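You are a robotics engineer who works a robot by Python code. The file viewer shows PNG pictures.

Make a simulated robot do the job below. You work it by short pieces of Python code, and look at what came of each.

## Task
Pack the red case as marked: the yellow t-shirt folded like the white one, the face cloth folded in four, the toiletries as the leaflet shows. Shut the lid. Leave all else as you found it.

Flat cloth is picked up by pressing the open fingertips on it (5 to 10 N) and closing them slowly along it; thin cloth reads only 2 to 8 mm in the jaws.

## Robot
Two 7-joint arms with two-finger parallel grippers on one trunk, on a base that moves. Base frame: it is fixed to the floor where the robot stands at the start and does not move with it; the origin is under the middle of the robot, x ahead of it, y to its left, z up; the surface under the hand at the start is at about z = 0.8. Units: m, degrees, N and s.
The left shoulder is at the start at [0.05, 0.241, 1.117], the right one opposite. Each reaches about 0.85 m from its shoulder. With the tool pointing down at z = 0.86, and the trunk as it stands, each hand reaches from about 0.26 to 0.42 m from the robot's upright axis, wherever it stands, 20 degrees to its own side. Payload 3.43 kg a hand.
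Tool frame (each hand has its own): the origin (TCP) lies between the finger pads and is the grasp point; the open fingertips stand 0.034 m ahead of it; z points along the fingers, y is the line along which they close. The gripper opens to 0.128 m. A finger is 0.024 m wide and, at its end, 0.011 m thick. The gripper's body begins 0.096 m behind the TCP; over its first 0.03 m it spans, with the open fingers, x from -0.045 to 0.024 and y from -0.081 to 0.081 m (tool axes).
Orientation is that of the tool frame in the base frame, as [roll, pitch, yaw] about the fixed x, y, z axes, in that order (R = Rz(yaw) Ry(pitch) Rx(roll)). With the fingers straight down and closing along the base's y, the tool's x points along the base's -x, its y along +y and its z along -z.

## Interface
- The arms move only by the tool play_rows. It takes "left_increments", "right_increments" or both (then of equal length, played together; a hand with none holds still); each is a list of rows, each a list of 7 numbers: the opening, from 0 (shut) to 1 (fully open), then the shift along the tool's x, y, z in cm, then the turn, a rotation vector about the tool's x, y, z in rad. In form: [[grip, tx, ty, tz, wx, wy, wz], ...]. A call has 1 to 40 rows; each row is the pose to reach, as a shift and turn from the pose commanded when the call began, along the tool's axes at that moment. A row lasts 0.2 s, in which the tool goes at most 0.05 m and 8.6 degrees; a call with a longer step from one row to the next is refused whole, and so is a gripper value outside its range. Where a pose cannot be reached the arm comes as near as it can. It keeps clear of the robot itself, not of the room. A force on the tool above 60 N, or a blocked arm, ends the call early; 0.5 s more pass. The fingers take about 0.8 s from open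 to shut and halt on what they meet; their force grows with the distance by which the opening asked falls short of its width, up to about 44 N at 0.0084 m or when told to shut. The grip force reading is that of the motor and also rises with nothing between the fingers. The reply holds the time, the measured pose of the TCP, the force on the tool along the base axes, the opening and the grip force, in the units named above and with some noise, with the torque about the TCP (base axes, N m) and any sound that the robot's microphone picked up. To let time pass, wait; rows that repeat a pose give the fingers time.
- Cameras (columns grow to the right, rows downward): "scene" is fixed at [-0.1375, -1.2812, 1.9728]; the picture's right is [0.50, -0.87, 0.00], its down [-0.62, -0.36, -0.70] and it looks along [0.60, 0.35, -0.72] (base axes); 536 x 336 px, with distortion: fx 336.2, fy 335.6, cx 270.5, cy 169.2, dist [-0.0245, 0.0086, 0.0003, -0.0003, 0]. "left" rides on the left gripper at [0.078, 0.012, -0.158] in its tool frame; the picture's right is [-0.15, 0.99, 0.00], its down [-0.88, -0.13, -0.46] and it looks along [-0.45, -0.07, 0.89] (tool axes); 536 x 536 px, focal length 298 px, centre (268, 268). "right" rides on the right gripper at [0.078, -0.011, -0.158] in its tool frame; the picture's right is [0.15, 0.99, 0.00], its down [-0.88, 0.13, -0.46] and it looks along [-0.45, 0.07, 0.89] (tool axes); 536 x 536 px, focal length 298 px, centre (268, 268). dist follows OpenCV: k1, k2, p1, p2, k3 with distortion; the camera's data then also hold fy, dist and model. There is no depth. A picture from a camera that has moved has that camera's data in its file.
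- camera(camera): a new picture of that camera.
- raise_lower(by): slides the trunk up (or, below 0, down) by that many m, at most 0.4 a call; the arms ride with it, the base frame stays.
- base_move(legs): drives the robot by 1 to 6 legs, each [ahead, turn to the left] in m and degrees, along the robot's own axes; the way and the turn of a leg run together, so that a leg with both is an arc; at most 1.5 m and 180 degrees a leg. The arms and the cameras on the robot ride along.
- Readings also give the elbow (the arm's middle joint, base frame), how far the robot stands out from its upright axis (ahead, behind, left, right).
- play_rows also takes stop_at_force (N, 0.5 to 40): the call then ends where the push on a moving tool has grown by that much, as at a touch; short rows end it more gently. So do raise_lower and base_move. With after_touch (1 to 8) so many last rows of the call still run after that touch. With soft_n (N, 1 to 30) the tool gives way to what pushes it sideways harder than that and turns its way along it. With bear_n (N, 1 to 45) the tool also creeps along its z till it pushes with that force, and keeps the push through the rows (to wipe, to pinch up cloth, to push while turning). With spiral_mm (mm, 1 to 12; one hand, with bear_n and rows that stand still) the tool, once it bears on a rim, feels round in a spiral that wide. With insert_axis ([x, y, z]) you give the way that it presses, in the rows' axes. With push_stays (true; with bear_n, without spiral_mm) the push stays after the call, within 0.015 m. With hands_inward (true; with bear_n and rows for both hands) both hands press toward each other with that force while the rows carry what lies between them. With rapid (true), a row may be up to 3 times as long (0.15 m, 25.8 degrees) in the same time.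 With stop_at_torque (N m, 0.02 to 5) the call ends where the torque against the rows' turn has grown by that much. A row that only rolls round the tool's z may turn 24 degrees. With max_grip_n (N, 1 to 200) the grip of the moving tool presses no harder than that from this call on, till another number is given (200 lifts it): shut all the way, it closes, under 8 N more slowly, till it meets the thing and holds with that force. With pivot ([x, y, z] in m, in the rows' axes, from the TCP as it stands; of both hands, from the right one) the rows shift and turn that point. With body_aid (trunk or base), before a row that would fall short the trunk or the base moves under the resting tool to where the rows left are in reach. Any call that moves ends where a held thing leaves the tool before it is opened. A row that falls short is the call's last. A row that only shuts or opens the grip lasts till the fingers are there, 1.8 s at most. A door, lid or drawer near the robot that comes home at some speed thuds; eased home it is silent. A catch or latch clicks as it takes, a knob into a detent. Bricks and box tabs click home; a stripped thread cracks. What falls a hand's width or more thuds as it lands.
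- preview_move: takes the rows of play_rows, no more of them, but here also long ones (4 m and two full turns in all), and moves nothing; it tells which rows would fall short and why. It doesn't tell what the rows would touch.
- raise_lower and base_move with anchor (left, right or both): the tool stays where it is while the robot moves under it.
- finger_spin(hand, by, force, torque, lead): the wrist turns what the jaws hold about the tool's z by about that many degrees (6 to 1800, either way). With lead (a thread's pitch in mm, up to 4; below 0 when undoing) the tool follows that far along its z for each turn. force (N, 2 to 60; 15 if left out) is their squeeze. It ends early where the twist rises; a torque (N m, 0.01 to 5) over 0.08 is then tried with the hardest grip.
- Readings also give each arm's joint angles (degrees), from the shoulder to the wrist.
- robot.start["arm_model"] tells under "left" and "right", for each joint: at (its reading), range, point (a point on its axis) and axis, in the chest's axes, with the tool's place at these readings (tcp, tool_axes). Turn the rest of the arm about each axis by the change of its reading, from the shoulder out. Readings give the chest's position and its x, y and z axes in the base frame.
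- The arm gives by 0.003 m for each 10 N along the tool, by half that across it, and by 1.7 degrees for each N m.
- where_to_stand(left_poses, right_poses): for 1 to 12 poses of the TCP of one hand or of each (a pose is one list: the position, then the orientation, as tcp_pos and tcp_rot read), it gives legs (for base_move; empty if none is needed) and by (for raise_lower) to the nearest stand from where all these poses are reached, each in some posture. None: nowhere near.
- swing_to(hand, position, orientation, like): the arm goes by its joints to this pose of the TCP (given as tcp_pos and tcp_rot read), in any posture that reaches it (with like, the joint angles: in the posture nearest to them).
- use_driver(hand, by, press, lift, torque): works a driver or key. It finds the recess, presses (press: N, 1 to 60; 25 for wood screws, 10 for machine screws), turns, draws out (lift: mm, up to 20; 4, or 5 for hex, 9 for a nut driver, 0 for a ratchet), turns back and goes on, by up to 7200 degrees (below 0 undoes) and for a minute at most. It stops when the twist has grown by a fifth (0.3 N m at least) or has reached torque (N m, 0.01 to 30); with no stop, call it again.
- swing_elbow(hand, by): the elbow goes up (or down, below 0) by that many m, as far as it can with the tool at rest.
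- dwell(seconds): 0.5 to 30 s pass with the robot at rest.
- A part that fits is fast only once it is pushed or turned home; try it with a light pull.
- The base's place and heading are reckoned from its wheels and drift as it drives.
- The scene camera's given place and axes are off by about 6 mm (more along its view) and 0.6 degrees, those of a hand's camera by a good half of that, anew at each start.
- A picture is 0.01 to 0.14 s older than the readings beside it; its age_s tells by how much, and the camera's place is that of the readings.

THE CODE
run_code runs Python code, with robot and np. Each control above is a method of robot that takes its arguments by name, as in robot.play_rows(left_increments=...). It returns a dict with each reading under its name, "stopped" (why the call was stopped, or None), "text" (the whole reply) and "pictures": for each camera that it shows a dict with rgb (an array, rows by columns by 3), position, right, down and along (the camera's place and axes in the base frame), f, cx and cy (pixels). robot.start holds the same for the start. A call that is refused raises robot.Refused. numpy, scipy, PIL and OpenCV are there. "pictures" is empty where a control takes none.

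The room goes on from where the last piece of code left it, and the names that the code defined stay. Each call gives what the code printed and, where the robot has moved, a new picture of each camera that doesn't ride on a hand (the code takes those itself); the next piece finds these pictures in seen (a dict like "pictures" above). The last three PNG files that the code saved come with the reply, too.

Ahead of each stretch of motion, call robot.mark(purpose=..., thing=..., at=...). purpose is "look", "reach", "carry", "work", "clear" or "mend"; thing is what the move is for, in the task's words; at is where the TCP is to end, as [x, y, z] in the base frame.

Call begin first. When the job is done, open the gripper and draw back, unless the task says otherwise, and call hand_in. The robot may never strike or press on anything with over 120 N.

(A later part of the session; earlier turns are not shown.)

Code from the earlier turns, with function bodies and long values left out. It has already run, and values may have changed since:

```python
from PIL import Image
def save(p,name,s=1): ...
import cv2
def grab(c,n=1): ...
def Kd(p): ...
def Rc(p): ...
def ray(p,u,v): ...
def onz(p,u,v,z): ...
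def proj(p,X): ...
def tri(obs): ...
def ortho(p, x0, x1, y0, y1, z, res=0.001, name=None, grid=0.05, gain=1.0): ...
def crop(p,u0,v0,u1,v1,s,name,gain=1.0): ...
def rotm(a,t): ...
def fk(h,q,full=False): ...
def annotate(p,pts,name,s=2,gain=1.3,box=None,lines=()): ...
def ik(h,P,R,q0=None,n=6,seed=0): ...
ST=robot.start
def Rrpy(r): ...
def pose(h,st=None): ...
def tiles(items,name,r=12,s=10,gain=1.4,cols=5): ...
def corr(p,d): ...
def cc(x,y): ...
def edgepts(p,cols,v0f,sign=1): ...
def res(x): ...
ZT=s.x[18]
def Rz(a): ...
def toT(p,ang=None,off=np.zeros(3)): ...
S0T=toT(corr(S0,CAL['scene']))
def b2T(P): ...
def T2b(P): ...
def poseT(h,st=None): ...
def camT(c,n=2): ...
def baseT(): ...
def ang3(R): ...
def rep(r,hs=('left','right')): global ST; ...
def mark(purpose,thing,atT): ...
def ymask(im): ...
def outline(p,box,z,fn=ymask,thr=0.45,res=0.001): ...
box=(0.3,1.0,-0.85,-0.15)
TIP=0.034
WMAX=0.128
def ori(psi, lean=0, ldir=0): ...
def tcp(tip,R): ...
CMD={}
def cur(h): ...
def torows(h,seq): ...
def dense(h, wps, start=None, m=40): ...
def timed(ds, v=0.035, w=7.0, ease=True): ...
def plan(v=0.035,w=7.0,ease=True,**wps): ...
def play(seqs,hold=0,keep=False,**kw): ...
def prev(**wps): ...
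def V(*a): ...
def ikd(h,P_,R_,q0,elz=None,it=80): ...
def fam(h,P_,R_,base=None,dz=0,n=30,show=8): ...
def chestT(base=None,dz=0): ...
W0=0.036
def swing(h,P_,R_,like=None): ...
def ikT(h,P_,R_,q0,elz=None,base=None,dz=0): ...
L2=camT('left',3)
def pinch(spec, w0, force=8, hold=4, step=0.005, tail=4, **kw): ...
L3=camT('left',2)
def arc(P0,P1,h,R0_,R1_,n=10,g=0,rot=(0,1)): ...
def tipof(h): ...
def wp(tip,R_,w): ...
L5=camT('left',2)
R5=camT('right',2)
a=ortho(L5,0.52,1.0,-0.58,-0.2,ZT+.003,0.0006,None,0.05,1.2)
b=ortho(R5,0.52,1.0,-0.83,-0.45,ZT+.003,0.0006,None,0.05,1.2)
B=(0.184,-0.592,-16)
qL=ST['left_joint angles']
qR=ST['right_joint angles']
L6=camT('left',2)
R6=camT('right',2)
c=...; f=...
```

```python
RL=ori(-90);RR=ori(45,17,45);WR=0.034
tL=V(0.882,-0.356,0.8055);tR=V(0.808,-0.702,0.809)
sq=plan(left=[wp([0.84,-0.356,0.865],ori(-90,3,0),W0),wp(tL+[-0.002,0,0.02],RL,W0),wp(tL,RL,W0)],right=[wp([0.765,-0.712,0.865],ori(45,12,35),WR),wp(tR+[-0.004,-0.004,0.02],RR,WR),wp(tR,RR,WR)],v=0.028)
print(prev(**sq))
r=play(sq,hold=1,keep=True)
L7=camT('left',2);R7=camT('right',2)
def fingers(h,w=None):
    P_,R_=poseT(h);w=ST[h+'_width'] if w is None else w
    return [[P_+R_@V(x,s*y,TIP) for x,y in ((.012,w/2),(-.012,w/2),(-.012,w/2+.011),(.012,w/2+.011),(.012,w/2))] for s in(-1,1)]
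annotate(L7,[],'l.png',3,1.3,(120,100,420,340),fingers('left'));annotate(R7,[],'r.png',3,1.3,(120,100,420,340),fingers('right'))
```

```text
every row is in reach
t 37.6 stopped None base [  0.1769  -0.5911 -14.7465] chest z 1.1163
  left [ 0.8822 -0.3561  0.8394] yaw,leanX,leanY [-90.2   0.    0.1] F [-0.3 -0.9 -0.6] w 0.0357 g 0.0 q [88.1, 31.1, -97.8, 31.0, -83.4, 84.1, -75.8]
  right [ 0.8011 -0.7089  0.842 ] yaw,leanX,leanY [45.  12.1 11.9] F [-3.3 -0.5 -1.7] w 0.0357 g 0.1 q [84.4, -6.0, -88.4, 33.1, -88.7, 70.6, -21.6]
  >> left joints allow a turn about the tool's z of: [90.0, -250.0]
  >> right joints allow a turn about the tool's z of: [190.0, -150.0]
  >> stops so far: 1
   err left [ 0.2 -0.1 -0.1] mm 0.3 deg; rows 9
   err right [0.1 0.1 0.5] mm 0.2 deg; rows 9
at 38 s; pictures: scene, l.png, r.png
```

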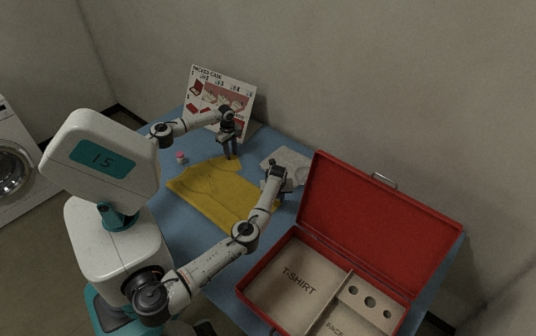

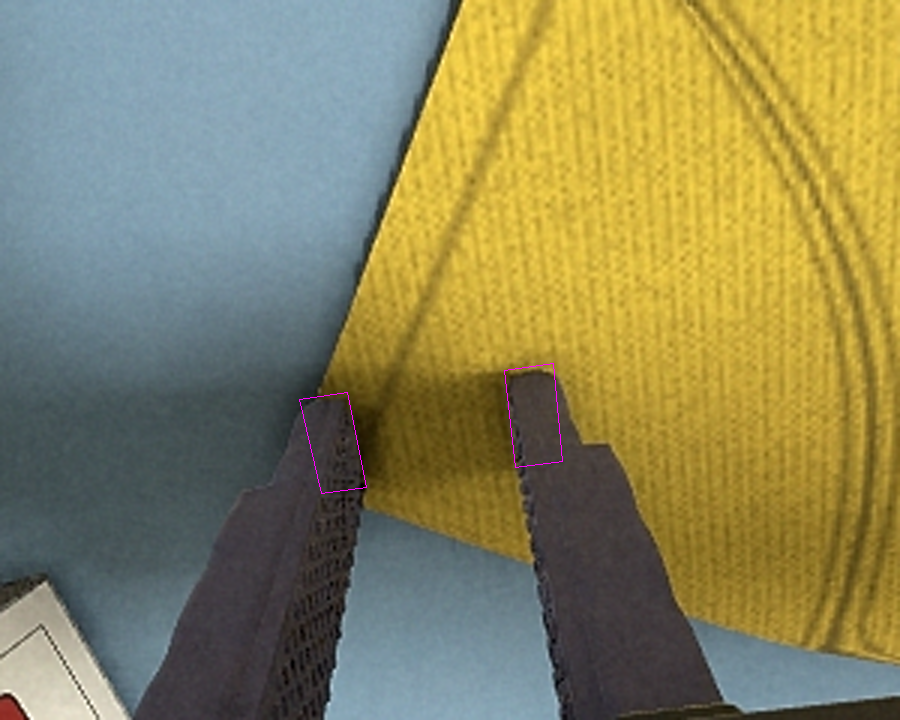

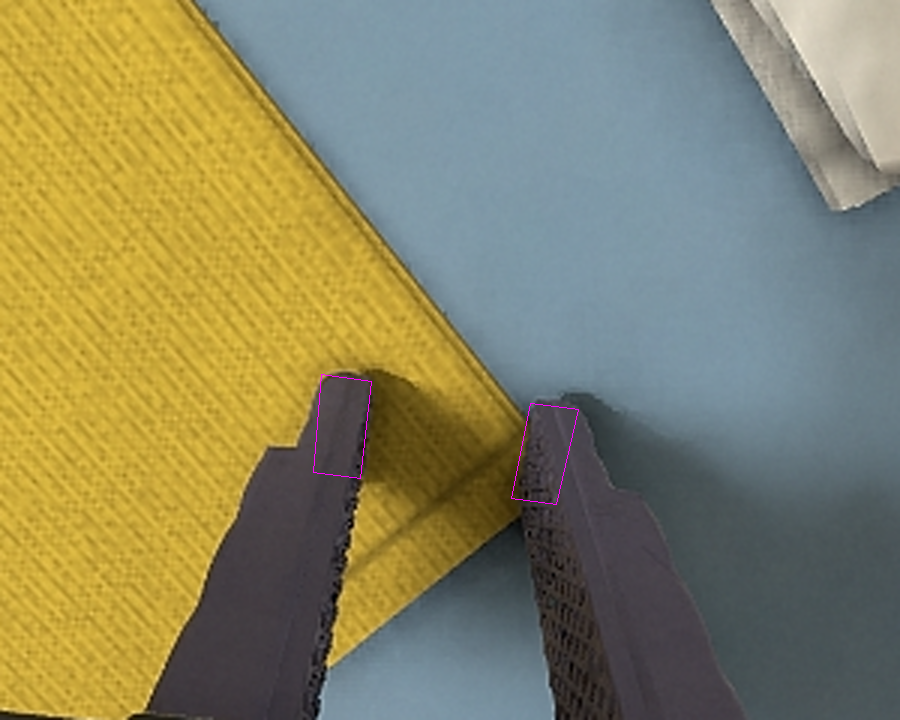

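```python
def pinch(spec,w0,force=8,hold=3,step=0.005,tail=3,lag=0,**kw):
    seqs={}
    for h,(P_,R_,d) in spec.items():
        w=w0[h] if isinstance(w0,dict) else w0
        s=[(P_,R_,w/WMAX)]*hold; wm=max(w0.values()) if isinstance(w0,dict) else w0
        n=int(np.ceil((wm-0.013)/step)); ws=list(np.linspace(w,0.013,n+1)[1:])+[0]*tail
        wl=[w]*lag+ws
        for i,x in enumerate(ws): s.append((P_+np.array(d,float)*(w-max(wl[i],0.003))/2,R_,x/WMAX))
        seqs[h]=s
    return play(seqs,bear_n=force,**kw)
mark('work','yellow t-shirt, pinch far side',[0.866,-0.356,0.836])
r=pinch({'left':(tcp(tL,RL),RL,(-1,0,0)),'right':(tcp(tR,RR),RR,(-.707,.707,0))},0.036,tail=4)
L8=camT('left',2);R8=camT('right',2)
save(L8,'l.png',1.6);save(R8,'r.png',1.6)
for p in (L8,R8):
    c,f=outline(p,box,ZT+0.002);print(np.round(f(cv2.approxPolyDP(c,2,True)),4).tolist())
print(tipof('left'),tipof('right'))
```

```text
t 40.1 stopped None base [  0.1768  -0.5911 -14.7465] chest z 1.1164
  left [ 0.8665 -0.3568  0.8365] yaw,leanX,leanY [-90.    0.6  -0.3] F [ 1.2 -1.9  6.6] w 0.0046 g 10.1 q [88.4, 37.2, -98.0, 43.2, -84.2, 82.3, -69.6]
  right [ 0.7921 -0.696   0.8369] yaw,leanX,leanY [45.1 12.2 11.8] F [ 0.5 -0.9  8.2] w 0.0018 g 44.0 q [83.9, -5.3, -89.3, 37.5, -89.7, 69.6, -17.9]
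  >> left joints allow a turn about the tool's z of: [100.0, -240.0]
  >> right joints allow a turn about the tool's z of: [190.0, -150.0]
  >> stops so far: 1
   err left [ 1.  -0.8 -3. ] mm 0.7 deg; rows 12
   err right [ 2.8  1.3 -4.6] mm 0.3 deg; rows 12
[[0.825, -0.481], [0.825, -0.439], [0.827, -0.437], [0.863, -0.447], [0.879, -0.409], [0.883, -0.389], [0.88, -0.372], [0.87, -0.366], [0.869, -0.36], [0.864, -0.367], [0.856, -0.367], [0.853, -0.364], [0.852, -0.349], [0.847, -0.346], [0.843, -0.306], [0.8, -0.282], [0.76, -0.267], [0.752, -0.261], [0.701, -0.261], [0.684, -0.246], [0.666, -0.252], [0.668, -0.27], [0.715, -0.464]]
[[0.825, -0.524], [0.766, -0.481], [0.761, -0.48], [0.602, -0.636], [0.636, -0.636], [0.724, -0.725], [0.73, -0.725], [0.778, -0.683], [0.787, -0.683], [0.798, -0.673], [0.805, -0.676], [0.807, -0.683], [0.813, -0.682], [0.822, -0.67], [0.826, -0.643]]
[ 0.86682229 -0.35698791  0.80250233] [ 0.79926884 -0.68908645  0.80440348]
at 40 s; pictures: scene, l.png, r.png
```

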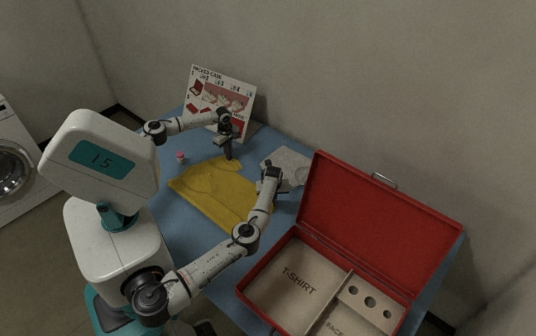

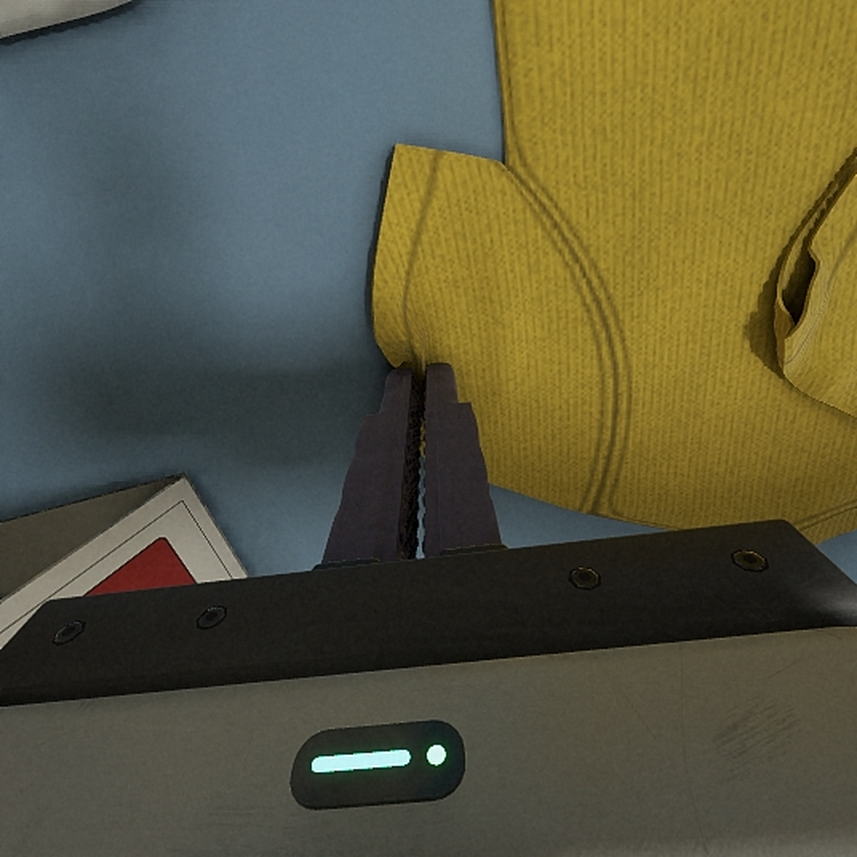

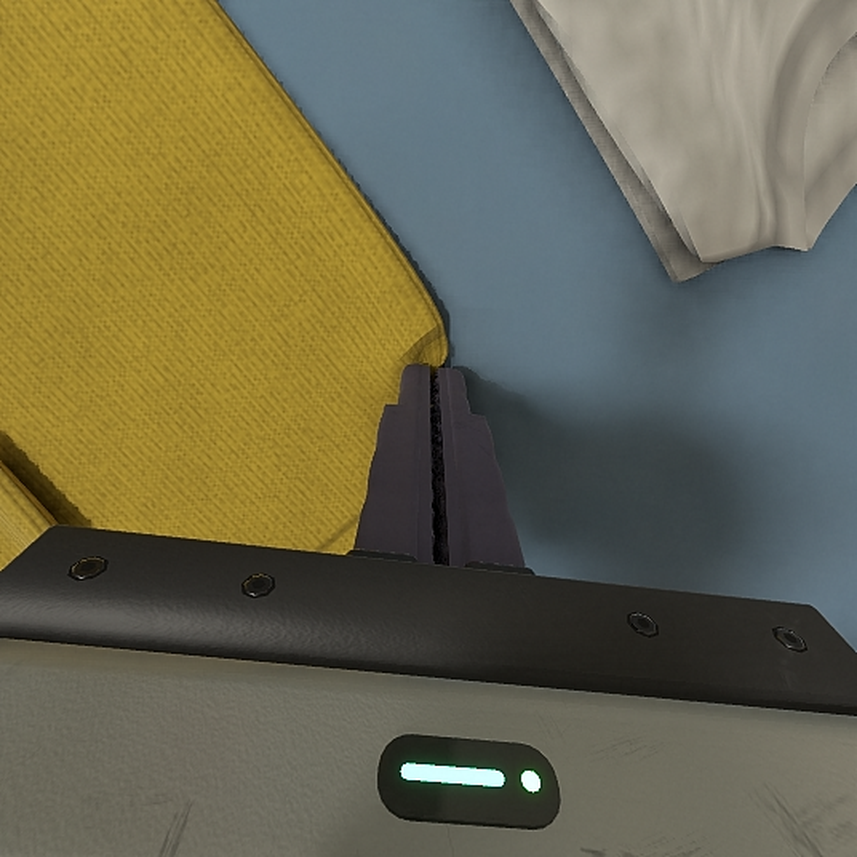

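```python
for h in('left','right'):
    P_,R_=poseT(h);CMD[h]=(P_+R_[:,2]*0.002,R_)
aL=arc(tipof('left'),V(0.629,-0.358,0.822),0.09,ori(-90),ori(-90,15,0))
aR=arc(tipof('right'),V(0.700,-0.694,0.817),0.036,RR,ori(135,15,0),rot=(0.1,1))
sq=plan(left=aL,right=aR,v=0.022,w=7)
t=prev(**sq);print(t,len(sq['left']))
assert t.startswith('every')
mark('work','yellow t-shirt, fold far side in',aL[-1][0])
r=play(sq,hold=1,keep=True)
L9=camT('left',2);R9=camT('right',2);S9=camT('scene',6)
a=ortho(L9,0.50,0.85,-0.55,-0.2,ZT+.006,0.0005,None,0.02,1.2);b=ortho(R9,0.50,0.85,-0.80,-0.45,ZT+.006,0.0005,None,0.02,1.2)
Image.fromarray(np.hstack([a[:700],b[:700]])).save('o.png')
ortho(S9,0.4,1.15,-0.9,-0.1,ZT+.004,0.0008,'os.png',0.05,1.5);
```

```text
every row is in reach 18
t 44.6 stopped None base [  0.1769  -0.5911 -14.7465] chest z 1.1163
  left [ 0.6184 -0.3573  0.853 ] yaw,leanX,leanY [-89.9  14.3   0.1] F [ 0.3 -0.7 -2. ] w 0.0042 g 9.0 q [91.8, 82.0, -99.9, 133.6, -108.8, 78.6, -21.3]
  right [ 0.6904 -0.6932  0.8465] yaw,leanX,leanY [1.341e+02 1.460e+01 1.000e-01] F [-0.9 -0.8  1.2] w 0.0018 g 43.3 q [91.0, 7.5, -99.0, 80.6, -100.4, 73.9, -74.0]
  >> left joints allow a turn about the tool's z of: [150.0, -190.0]
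  >> right joints allow a turn about the tool's z of: [270.0, -90.0]
  >> stops so far: 1
   err left [-1.8  0.7 -1.8] mm 0.7 deg; rows 19
   err right [-0.8  0.8 -3.3] mm 0.4 deg; rows 19
at 45 s; pictures: scene, o.png, os.png
```

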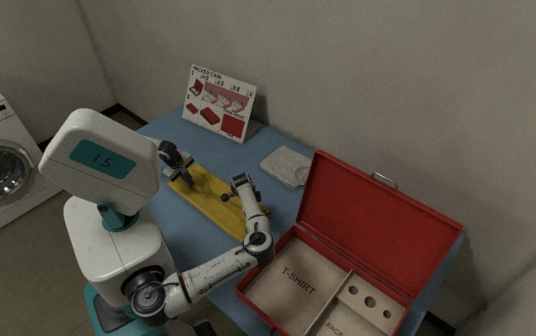

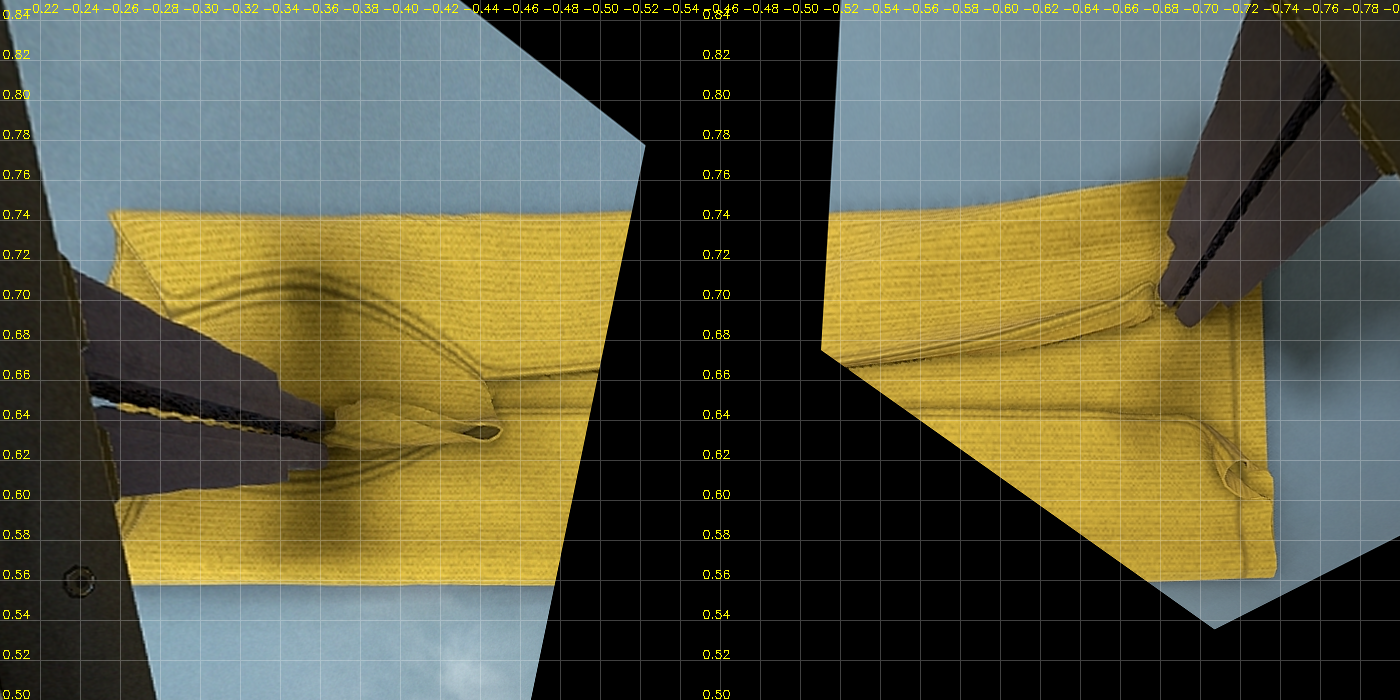

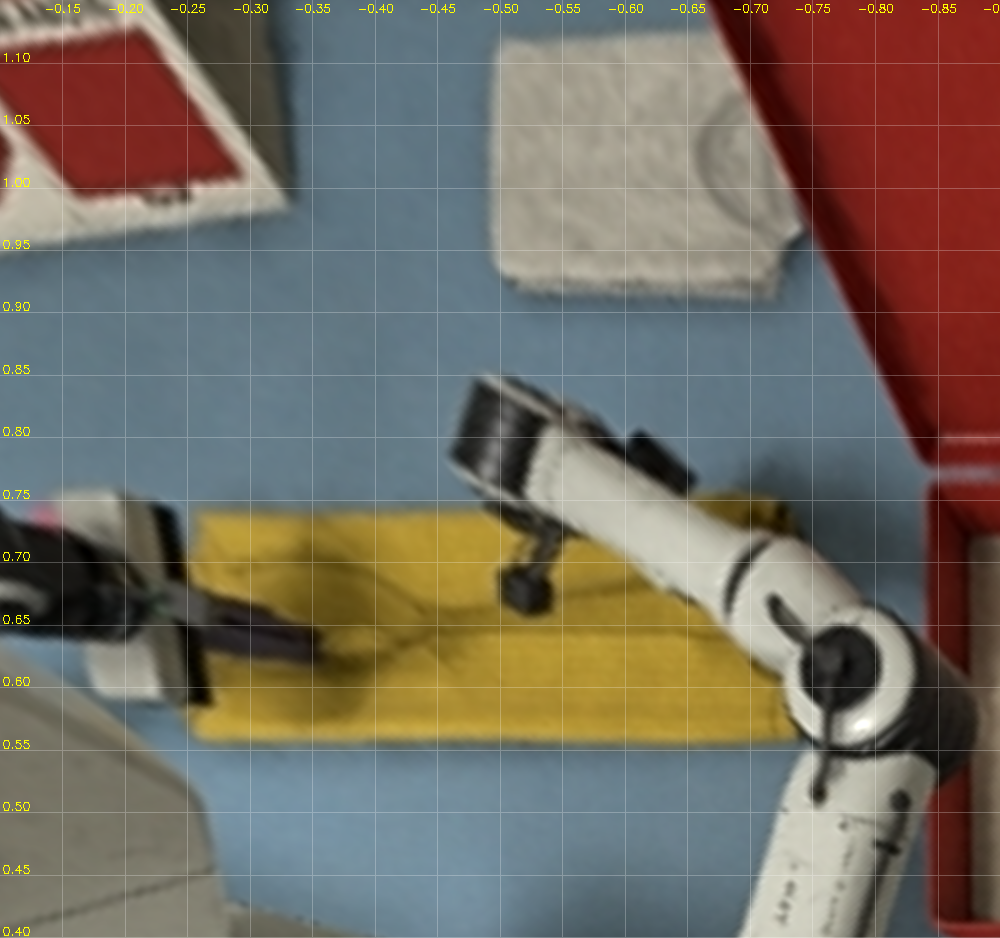

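```python
g=0.016/WMAX
s1=plan(right=[wp([0.686,-0.697,0.820],ori(135,15,0),0),wp([0.672,-0.701,0.816],ori(135,15,0),0)],v=0.012,ease=False)['right']
stL=cur('left')+(g,);stR=(s1[-1][0],s1[-1][1],g)
dL=dense('left',[wp([0.603,-0.358,0.816],ori(-90,7,0),0.016),wp([0.568,-0.358,0.8135],ori(-90,2,180),0.016),wp([0.553,-0.365,0.835],ori(-90,5,180),0.02),wp([0.55,-0.42,0.885],ori(-90,5,180),W0)],stL)
dR=dense('right',[wp([0.660,-0.712,0.811],ori(135,8,0),0.016),wp([0.645,-0.737,0.8085],ori(135,2,0),0.016),wp([0.648,-0.752,0.835],ori(135,4,0),0.02),wp([0.69,-0.745,0.885],ori(125,8,0),W0)],stR)
sq=timed({'left':dL,'right':dR},v=0.016)
sq={'left':[cur('left')+(0,)]*len(s1)+[stL]+sq['left'],'right':s1+[stR]+sq['right']}
t=prev(**sq);print(t,len(sq['left']));assert t.startswith('every')
mark('clear','yellow t-shirt, far side',sq['right'][-1][0])
r=play(sq)
L10=camT('left',2);R10=camT('right',2);S10=camT('scene',6)
a=ortho(L10,0.50,0.85,-0.57,-0.2,ZT+.006,0.0005,None,0.02,1.2);b=ortho(R10,0.50,0.85,-0.80,-0.45,ZT+.006,0.0005,None,0.02,1.2)
Image.fromarray(np.hstack([a[:700],b[:700]])).save('o.png')
ortho(S10,0.4,1.15,-0.9,-0.1,ZT+.004,0.0008,'os.png',0.05,1.5);save(R10,'r.png',1.6)
```

```text
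every row is in reach 16
t 48.4 stopped None base [  0.1769  -0.5911 -14.7465] chest z 1.119
  left [ 0.5524 -0.4198  0.9181] yaw,leanX,leanY [-90.   -5.5   0.3] F [-0.5  0.  -0.7] w 0.0353 g 0.1 q [100.7, 67.8, -94.5, 129.6, -78.1, 93.1, -13.4]
  right [ 0.6848 -0.7441  0.9153] yaw,leanX,leanY [124.8   7.5   0. ] F [-2.2 -1.  -0.9] w 0.0357 g 0.1 q [96.5, 12.7, -93.8, 77.7, -89.1, 84.1, -74.7]
  >> left joints allow a turn about the tool's z of: [160.0, -180.0]
  >> right joints allow a turn about the tool's z of: [250.0, -90.0]
  >> stops so far: 1
   err left [-0.6  0.2 -0.8] mm 0.6 deg; rows 16
   err right [-0.4  0.9 -3.4] mm 0.5 deg; rows 16
at 48 s; pictures: scene, o.png, os.png, r.png
```

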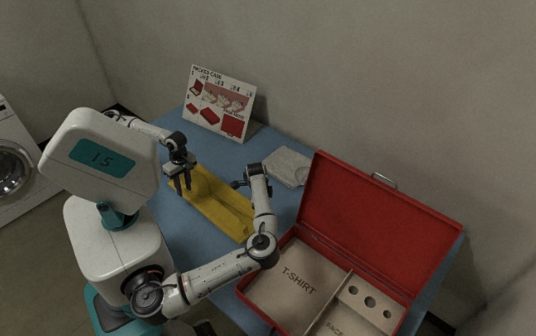

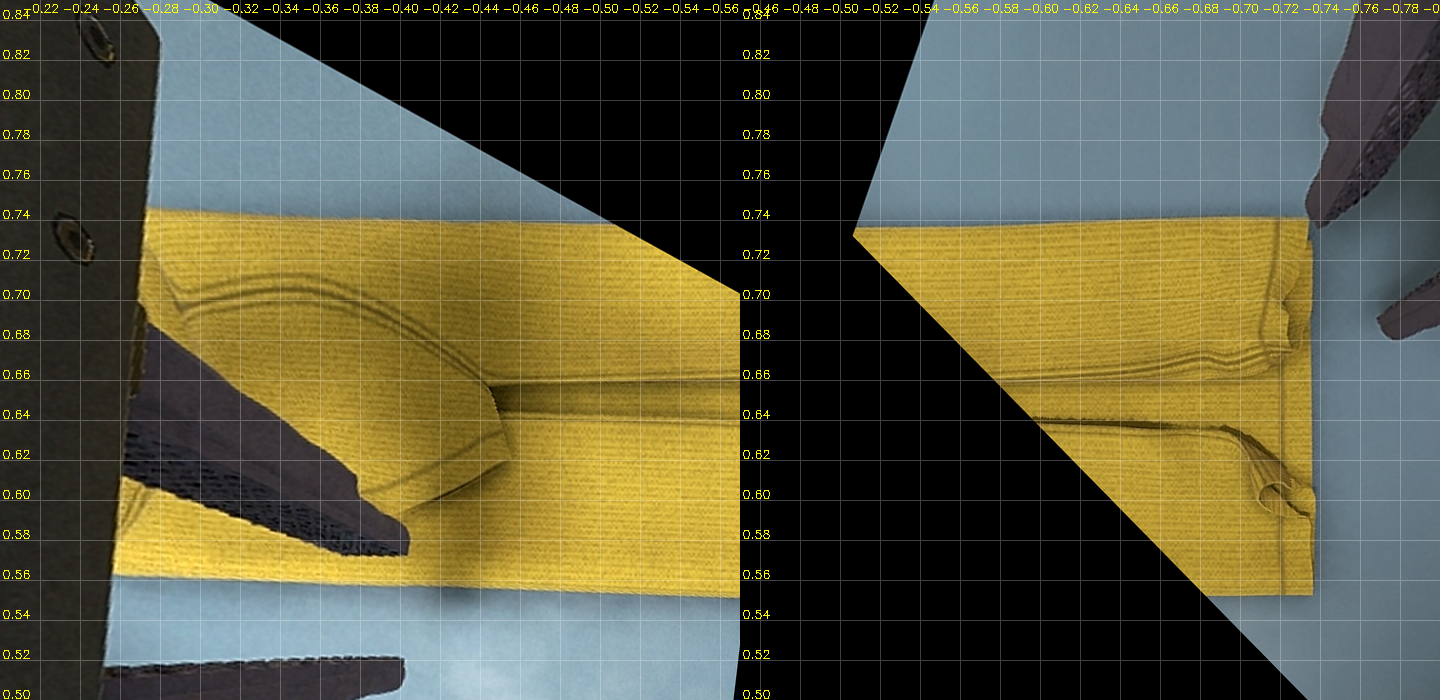

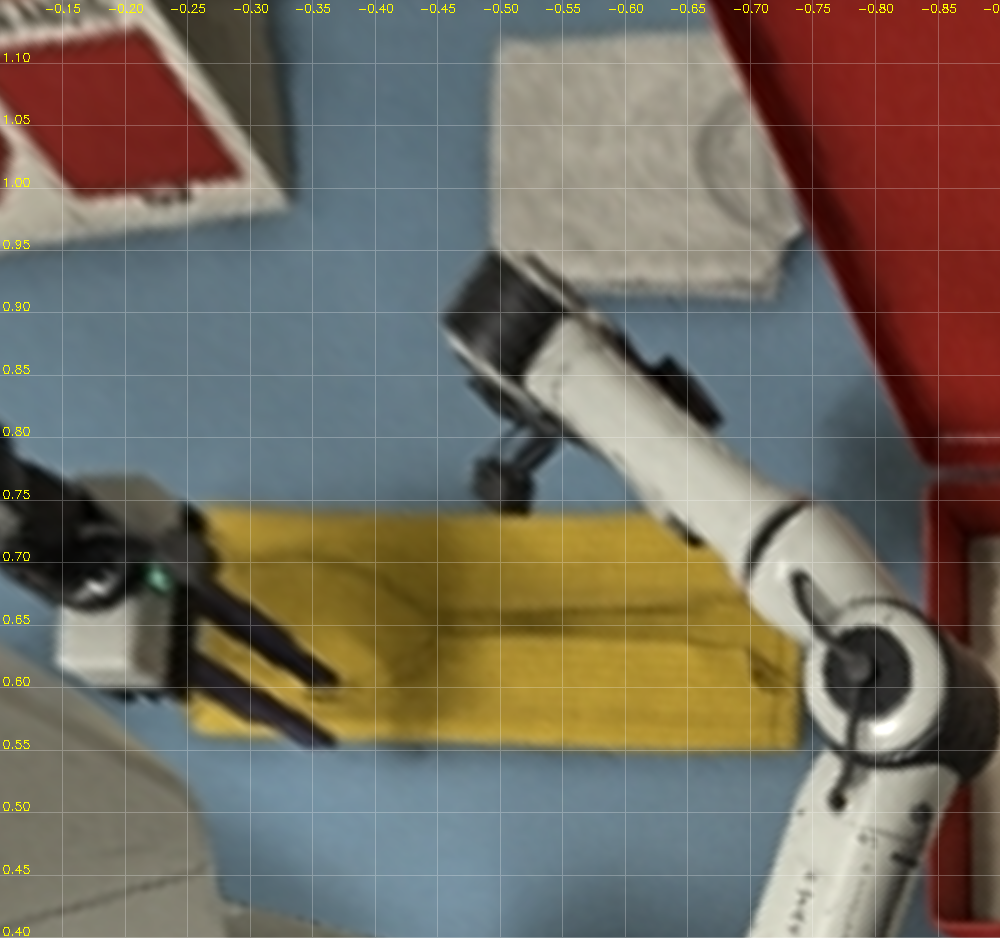

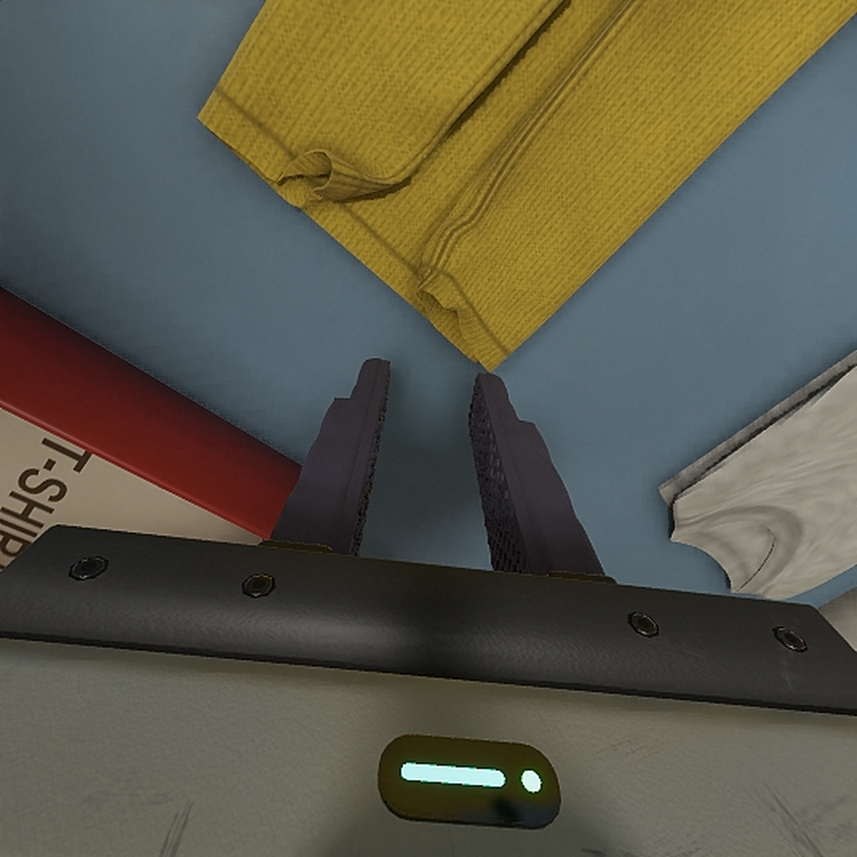

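```python
a=ortho(R10,0.88,1.18,-0.82,-0.45,ZT+.014,0.0005,None,0.02,1.2);b=ortho(S0T,0.88,1.18,-0.82,-0.45,ZT+.014,0.0005,None,0.02,1.5)
Image.fromarray(np.hstack([a[:600],b[:600]])).save('o.png')
def prevB(B,**wps):
    c,C=chestT();b=baseT();Rr=Rz(np.radians(b[2]-B[2]));o=V(b[0],b[1],0);o2=V(B[0],B[1],0)
    return prev(**{h:[(o+Rr@(P_-o2),Rr@R_,g) for P_,R_,g in s] for h,s in wps.items()})
def pairw(yn,z,ll,lr,w=0.036,xn=0.571,xf=0.723,ldl=0,ldr=0):
    return wp([xn,yn,z],ori(180,ll,ldl),w),wp([xf,yn,z],ori(0,lr,ldr),w)
for hd in (-14.7,-5,5):
  for ll,lr in((15,0),(22,0),(22,8)):
    B=(0.177 if hd<-10 else 0.15,-0.591,hd)
    l0=wp([0.54,-0.56,0.88],ori(-140,10,0),0.036);r0=wp([0.72,-0.74,0.88],ori(60,5,0),0.036)
    l1,r1=pairw(-0.705,0.85,ll,lr);l2,r2=pairw(-0.705,0.806,ll,lr);l3,r3=pairw(-0.66,0.87,ll,lr);l4,r4=pairw(-0.6,0.91,ll,lr);l5,r5=pairw(-0.53,0.93,ll,lr+5)
    print(hd,ll,lr,prevB(B,left=[l0,l1,l2,l3,l4,l5],right=[r0,r1,r2,r3,r4,r5])[:330])
```

```text
-14.7 15 0 right hand would fall short: row 5, 6 (row 5: the arm would meet the robot's body; short by 0.042 m and 0.0 degrees; no clear posture reaches the last pose from here; it does with the tool turned by [8.0, -12.0, 1.0] degrees about the base axes; with body_aid the robot looks for a place from which the rows are in reach)
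-14.7 22 0 right hand would fall short: row 5, 6 (row 5: the arm would meet the robot's body; short by 0.042 m and 0.0 degrees; no clear posture reaches the last pose from here; it does with the tool turned by [8.0, -12.0, 1.0] degrees about the base axes; with body_aid the robot looks for a place from which the rows are in reach)
-14.7 22 8 right hand would fall short: row 6 (row 6: the arm would meet the robot's body; short by 0.058 m and 4.0 degrees; no clear posture reaches the last pose from here; it does with the tool turned by [14.0, -3.0, 3.0] degrees about the base axes; with body_aid the robot looks for a place from which the rows are in reach)
-5 15 0 right hand would fall short: row 6 (row 6: the arm would meet the robot's body; short by 0.036 m and 3.0 degrees; no clear posture reaches the last pose from here; it does with the base 0.1 m ahead and 0.0 to the left; it does with the tool turned by [6.0, -14.0, 1.0] degrees about the base axes; with body_aid the robot looks fo
-5 22 0 right hand would fall short: row 6 (row 6: the arm would meet the robot's body; short by 0.036 m and 3.0 degrees; no clear posture reaches the last pose from here; it does with the base 0.1 m ahead and 0.0 to the left; it does with the tool turned by [6.0, -14.0, 1.0] degrees about the base axes; with body_aid the robot looks fo
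-5 22 8 every row is in reach
5 15 0 every row is in reach
5 22 0 every row is in reach
5 22 8 every row is in reach
at 48 s; pictures: scene, o.png
```

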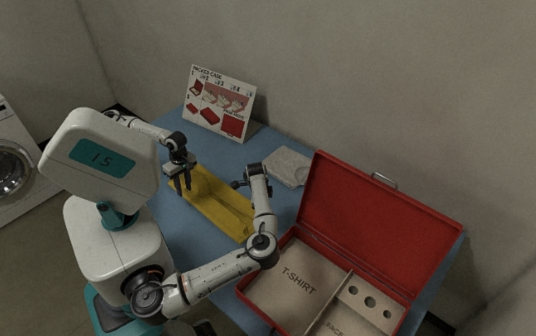

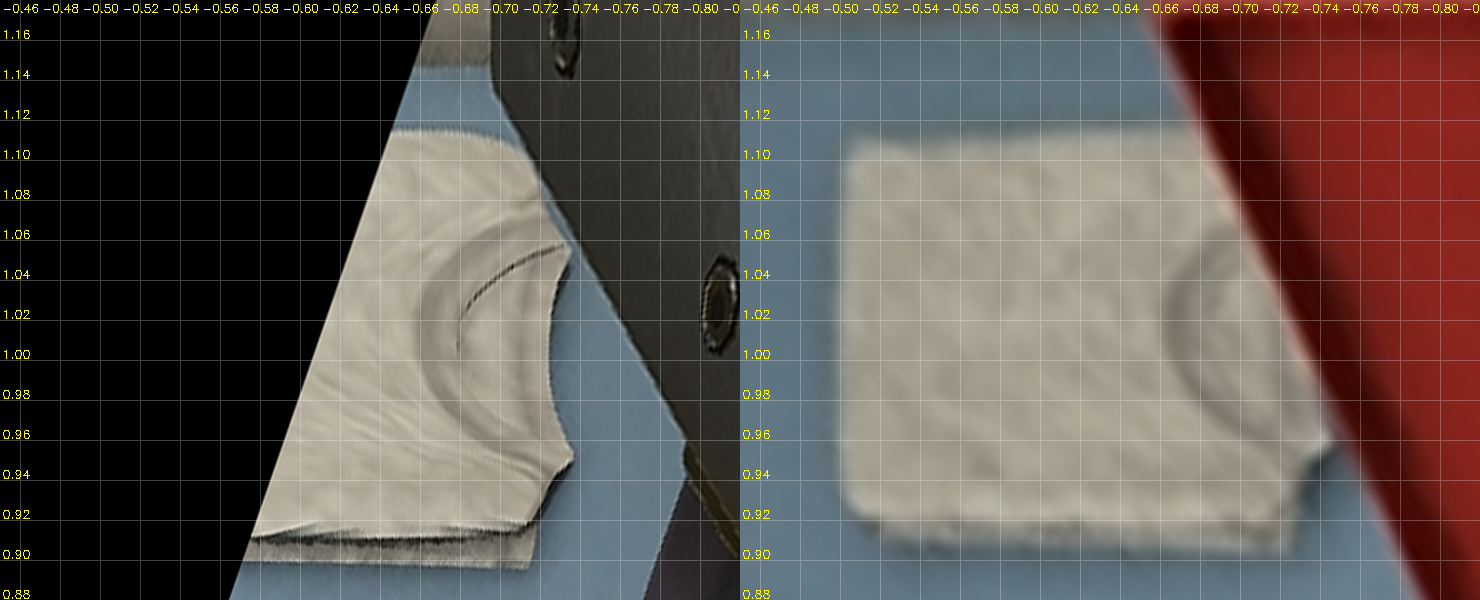

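```python
def prevS(steps):
    # steps: list of (B, left wp, right wp)
    b=baseT();o=V(b[0],b[1],0);L=[];Rr_=[]
    for B,l,r_ in steps:
        Rr=Rz(np.radians(b[2]-B[2]));o2=V(B[0],B[1],0)
        if l is not None: L.append((o+Rr@(l[0]-o2),Rr@l[1],l[2]))
        if r_ is not None: Rr_.append((o+Rr@(r_[0]-o2),Rr@r_[1],r_[2]))
    kw={}
    if L: kw['left']=L
    if Rr_: kw['right']=Rr_
    return prev(**kw)
def short(t):
    import re
    return ' | '.join(re.findall(r'(\w+ hand would fall short: .*?degrees)',t)) or t[:200]
def ol(psi,lx,ly):
    return ori(psi,np.hypot(lx,ly),np.degrees(np.arctan2(ly,lx)))
for h1,h2 in ((8,30),(10,35),(12,38)):
  for ym in (-0.52,-0.48):
    B1=(0.15,-0.59,h1);B2=(0.15,-0.59,h2)
    st=[(B1,wp([0.54,-0.56,0.88],ori(-140,10,0),0.036),wp([0.72,-0.74,0.88],ori(60,5,0),0.036))]
    def pr(B,y,z,ll,lr): st.append((B,wp([0.571,y,z],ol(180,*ll),.036),wp([0.723,y,z],ol(0,*lr),.036)))
    pr(B1,-0.705,0.85,(20,0),(5,0));pr(B1,-0.705,0.806,(20,0),(5,0));pr(B1,-0.64,0.89,(20,-5),(8,3));pr(B1,ym,0.95,(20,-15),(12,8))
    pr(((0.15,-0.59,(h1+h2)/2)),ym,0.95,(20,-15),(12,8));pr(B2,ym,0.95,(20,-15),(12,8))
    pr(B2,-0.37,0.90,(18,-8),(16,0));pr(B2,-0.295,0.82,(15,0),(18,0));pr(B2,-0.285,0.81,(15,0),(18,0))
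    print(h1,h2,ym,short(prevS(st)))
```

```text
8 30 -0.52 every row is in reach
8 30 -0.48 every row is in reach
10 35 -0.52 every row is in reach
10 35 -0.48 every row is in reach
12 38 -0.52 left hand would fall short: row 2, 3 (row 2: the arm would meet the robot's body; short by 0.017 m and 5.0 degrees
12 38 -0.48 left hand would fall short: row 2, 3 (row 2: the arm would meet the robot's body; short by 0.017 m and 5.0 degrees
at 48 s; pictures: scene
```

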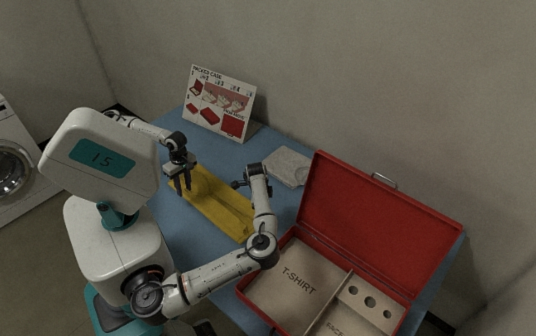

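```python
B1=(0.149,-0.589,6)
for ll in (8,12,16):
    st=[(B1,wp([0.54,-0.56,0.88],ori(-140,10,0),0.036),wp([0.72,-0.74,0.88],ori(60,5,0),0.036))]
    def pr(B,y,z,ll,lr): st.append((B,wp([0.571,y,z],ol(180,*ll),.036),wp([0.723,y,z],ol(0,*lr),.036)))
    pr(B1,-0.705,0.85,(ll,0),(0,0));pr(B1,-0.705,0.806,(ll,0),(0,0));pr(B1,-0.64,0.89,(20,-5),(8,3));pr(B1,-0.51,0.95,(20,-15),(12,8))
    print(ll,short(prevS(st)))
mark('reach','yellow t-shirt, hem corners',[0.65,-0.705,0.87])
r=rep(robot.base_move(legs=[[-0.028,20.7]],anchor='both'))
```

```text
8 every row is in reach
12 every row is in reach
16 every row is in reach
t 52.1 stopped None base [ 0.1485 -0.5849  5.9535] chest z 1.1167
  left [ 0.5526 -0.4184  0.9178] yaw,leanX,leanY [-89.7  -5.6   0.3] F [-0.4 -0.2 -1.8] w 0.0353 g 0.1 q [99.9, 33.3, -95.8, 102.8, -77.2, 90.7, -27.0]
  right [ 0.6849 -0.743   0.9155] yaw,leanX,leanY [125.    7.8  -0. ] F [ 0.1 -0.8  0.8] w 0.0357 g 0.0 q [98.8, 42.4, -96.1, 96.0, -90.3, 85.2, -65.5]
  >> stops so far: 1
at 52 s; pictures: scene
```

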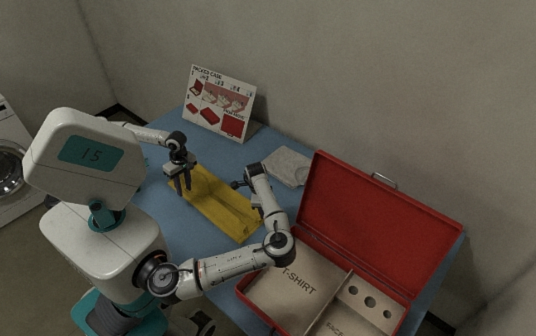

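```python
W1=0.04
RL=ori(180,9,0);RR=ori(0)
sq=plan(left=[wp([0.55,-0.55,0.88],ori(-145,4,0),W1),wp([0.568,-0.67,0.855],RL,W1),wp([0.571,-0.704,0.828],RL,W1)],
        right=[wp([0.71,-0.735,0.875],ori(60,3,0),W1),wp([0.722,-0.712,0.85],ori(10),W1),wp([0.723,-0.704,0.828],RR,W1)],v=0.04,w=8.2)
t=prev(**sq);print(t,len(sq['left']));assert t.startswith('every')
r=play(sq,keep=True)
L11=camT('left',2);R11=camT('right',2)
a=ortho(L11,0.50,0.80,-0.80,-0.55,ZT+.005,0.0004,None,0.02,1.2);b=ortho(R11,0.50,0.80,-0.80,-0.55,ZT+.005,0.0004,None,0.02,1.2)
Image.fromarray(np.hstack([a[:750],b[:750]])).save('o.png')
```

```text
every row is in reach 17
t 56.0 stopped None base [ 0.1484 -0.585   5.9535] chest z 1.1186
  left [ 0.5656 -0.7048  0.8614] yaw,leanX,leanY [1.8e+02 9.1e+00 1.0e-01] F [ 0.4 -1.  -2.6] w 0.0381 g 0.1 q [92.8, -15.1, -97.4, 75.0, -94.4, 82.0, -95.3]
  right [ 0.7229 -0.7043  0.8615] yaw,leanX,leanY [-0.3  0.   0. ] F [ 0.6 -3.1  1.1] w 0.0388 g 0.2 q [91.9, 28.5, -97.2, 73.2, -86.6, 84.5, 50.9]
  >> left joints allow a turn about the tool's z of: [70.0, -270.0]
  >> right joints allow a turn about the tool's z of: [120.0, -220.0]
  >> stops so far: 1
   err left [-0.1 -0.8 -0.2] mm 0.1 deg; rows 17
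   err right [-0.1 -0.3 -0.5] mm 0.3 deg; rows 17
at 56 s; pictures: scene, o.png
```

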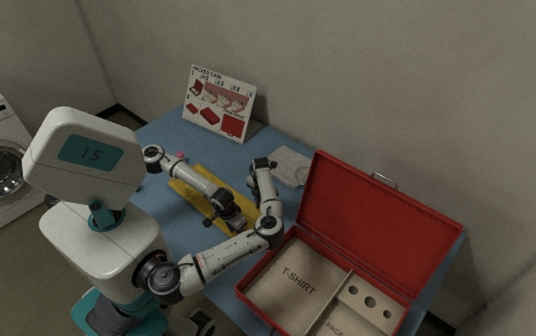

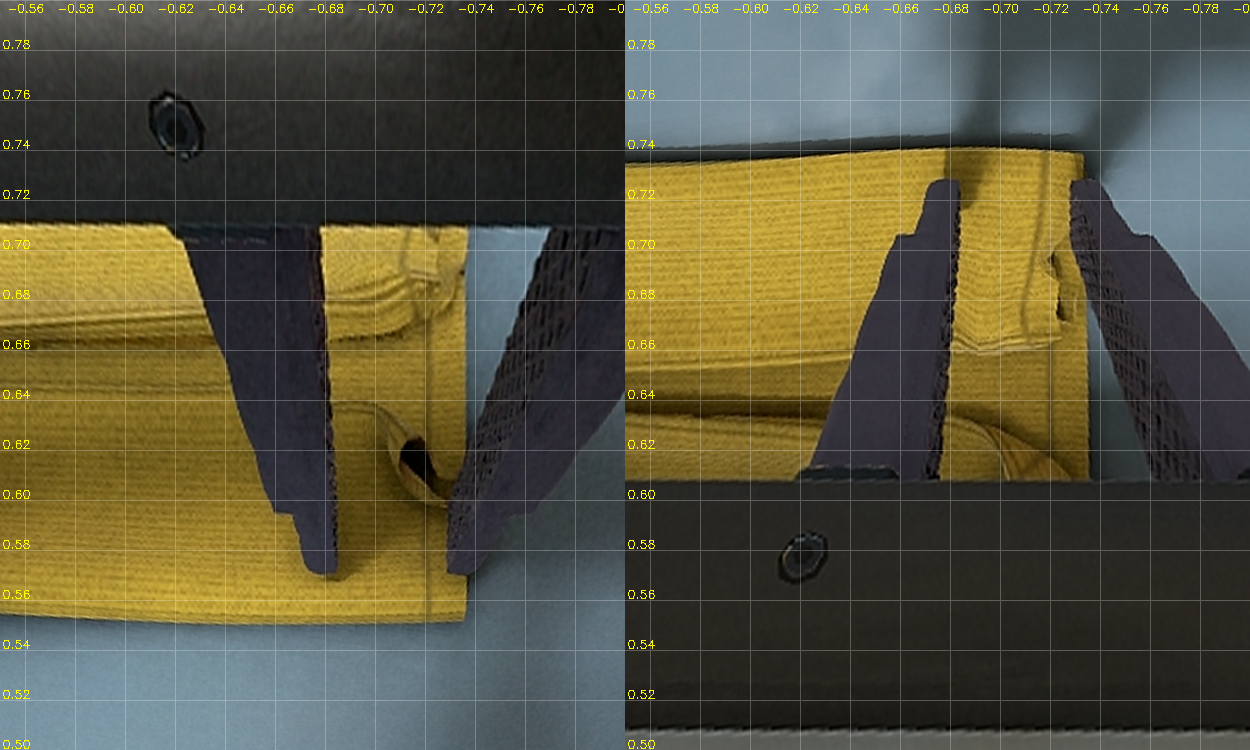

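```python
tL=V(0.571,-0.704,0.8095);tR=V(0.722,-0.701,0.8075)
mark('work','yellow t-shirt, pinch hem corners',[0.65,-0.686,0.838])
pre={'left':plan(left=[wp(tL,RL,W1)],v=0.011,ease=False)['left'],'right':plan(right=[wp(tR,RR,W1)],v=0.011,ease=False)['right']}
r=play(pre,keep=True)
r=pinch({'left':(tcp(tL,RL),RL,(0,1,0)),'right':(tcp(tR,RR),RR,(0,1,0))},W1,tail=4)
L12=camT('left',2);R12=camT('right',2)
crop(L12,100,60,440,340,3,'l.png',1.3);crop(R12,100,60,440,340,3,'r.png',1.3)
S12=camT('scene',6);ortho(S12,0.4,0.9,-0.85,-0.1,ZT+.004,0.0006,'os.png',0.02,1.5);
print(tipof('left'),tipof('right'))
```

```text
t 56.9 stopped None base [ 0.1484 -0.585   5.9535] chest z 1.1186
  left [ 0.5659 -0.7045  0.8435] yaw,leanX,leanY [-179.9    9.1    0. ] F [ 1.2 -0.8 -0.2] w 0.0381 g 0.1 q [91.1, -15.2, -99.1, 74.8, -95.7, 80.3, -94.9]
  right [ 0.7214 -0.7009  0.8416] yaw,leanX,leanY [-0.1  0.   0. ] F [-0.9 -3.9  2.2] w 0.0388 g 0.0 q [90.0, 27.9, -97.9, 73.0, -87.7, 82.5, 51.2]
  >> left joints allow a turn about the tool's z of: [70.0, -270.0]
  >> right joints allow a turn about the tool's z of: [120.0, -220.0]
  >> stops so far: 1
   err left [ 0.2 -0.5  0.4] mm 0.1 deg; rows 2
   err right [-0.6  0.1  0.1] mm 0.1 deg; rows 2
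t 59.6 stopped None base [ 0.1485 -0.5849  5.9535] chest z 1.1186
  left [ 0.5666 -0.6871  0.8394] yaw,leanX,leanY [180.    9.1  -0.5] F [ 1.9 -2.6  8.2] w 0.0049 g 43.6 q [90.9, -11.7, -99.6, 78.6, -96.2, 79.2, -94.6]
  right [ 0.7217 -0.6833  0.8375] yaw,leanX,leanY [0.1 0.1 0. ] F [ 0.2 -4.   8.3] w 0.0046 g 43.8 q [89.3, 25.1, -97.7, 71.0, -87.9, 82.2, 51.9]
  >> left joints allow a turn about the tool's z of: [70.0, -270.0]
  >> right joints allow a turn about the tool's z of: [120.0, -220.0]
  >> stops so far: 1
   err left [ 0.9 -1.6 -3.7] mm 0.5 deg; rows 13
   err right [-0.3 -0.8 -4. ] mm 0.1 deg; rows 13
[ 0.57199293 -0.68739683  0.80582921] [ 0.72175968 -0.68329445  0.80350005]
at 60 s; pictures: scene, l.png, r.png, os.png
```

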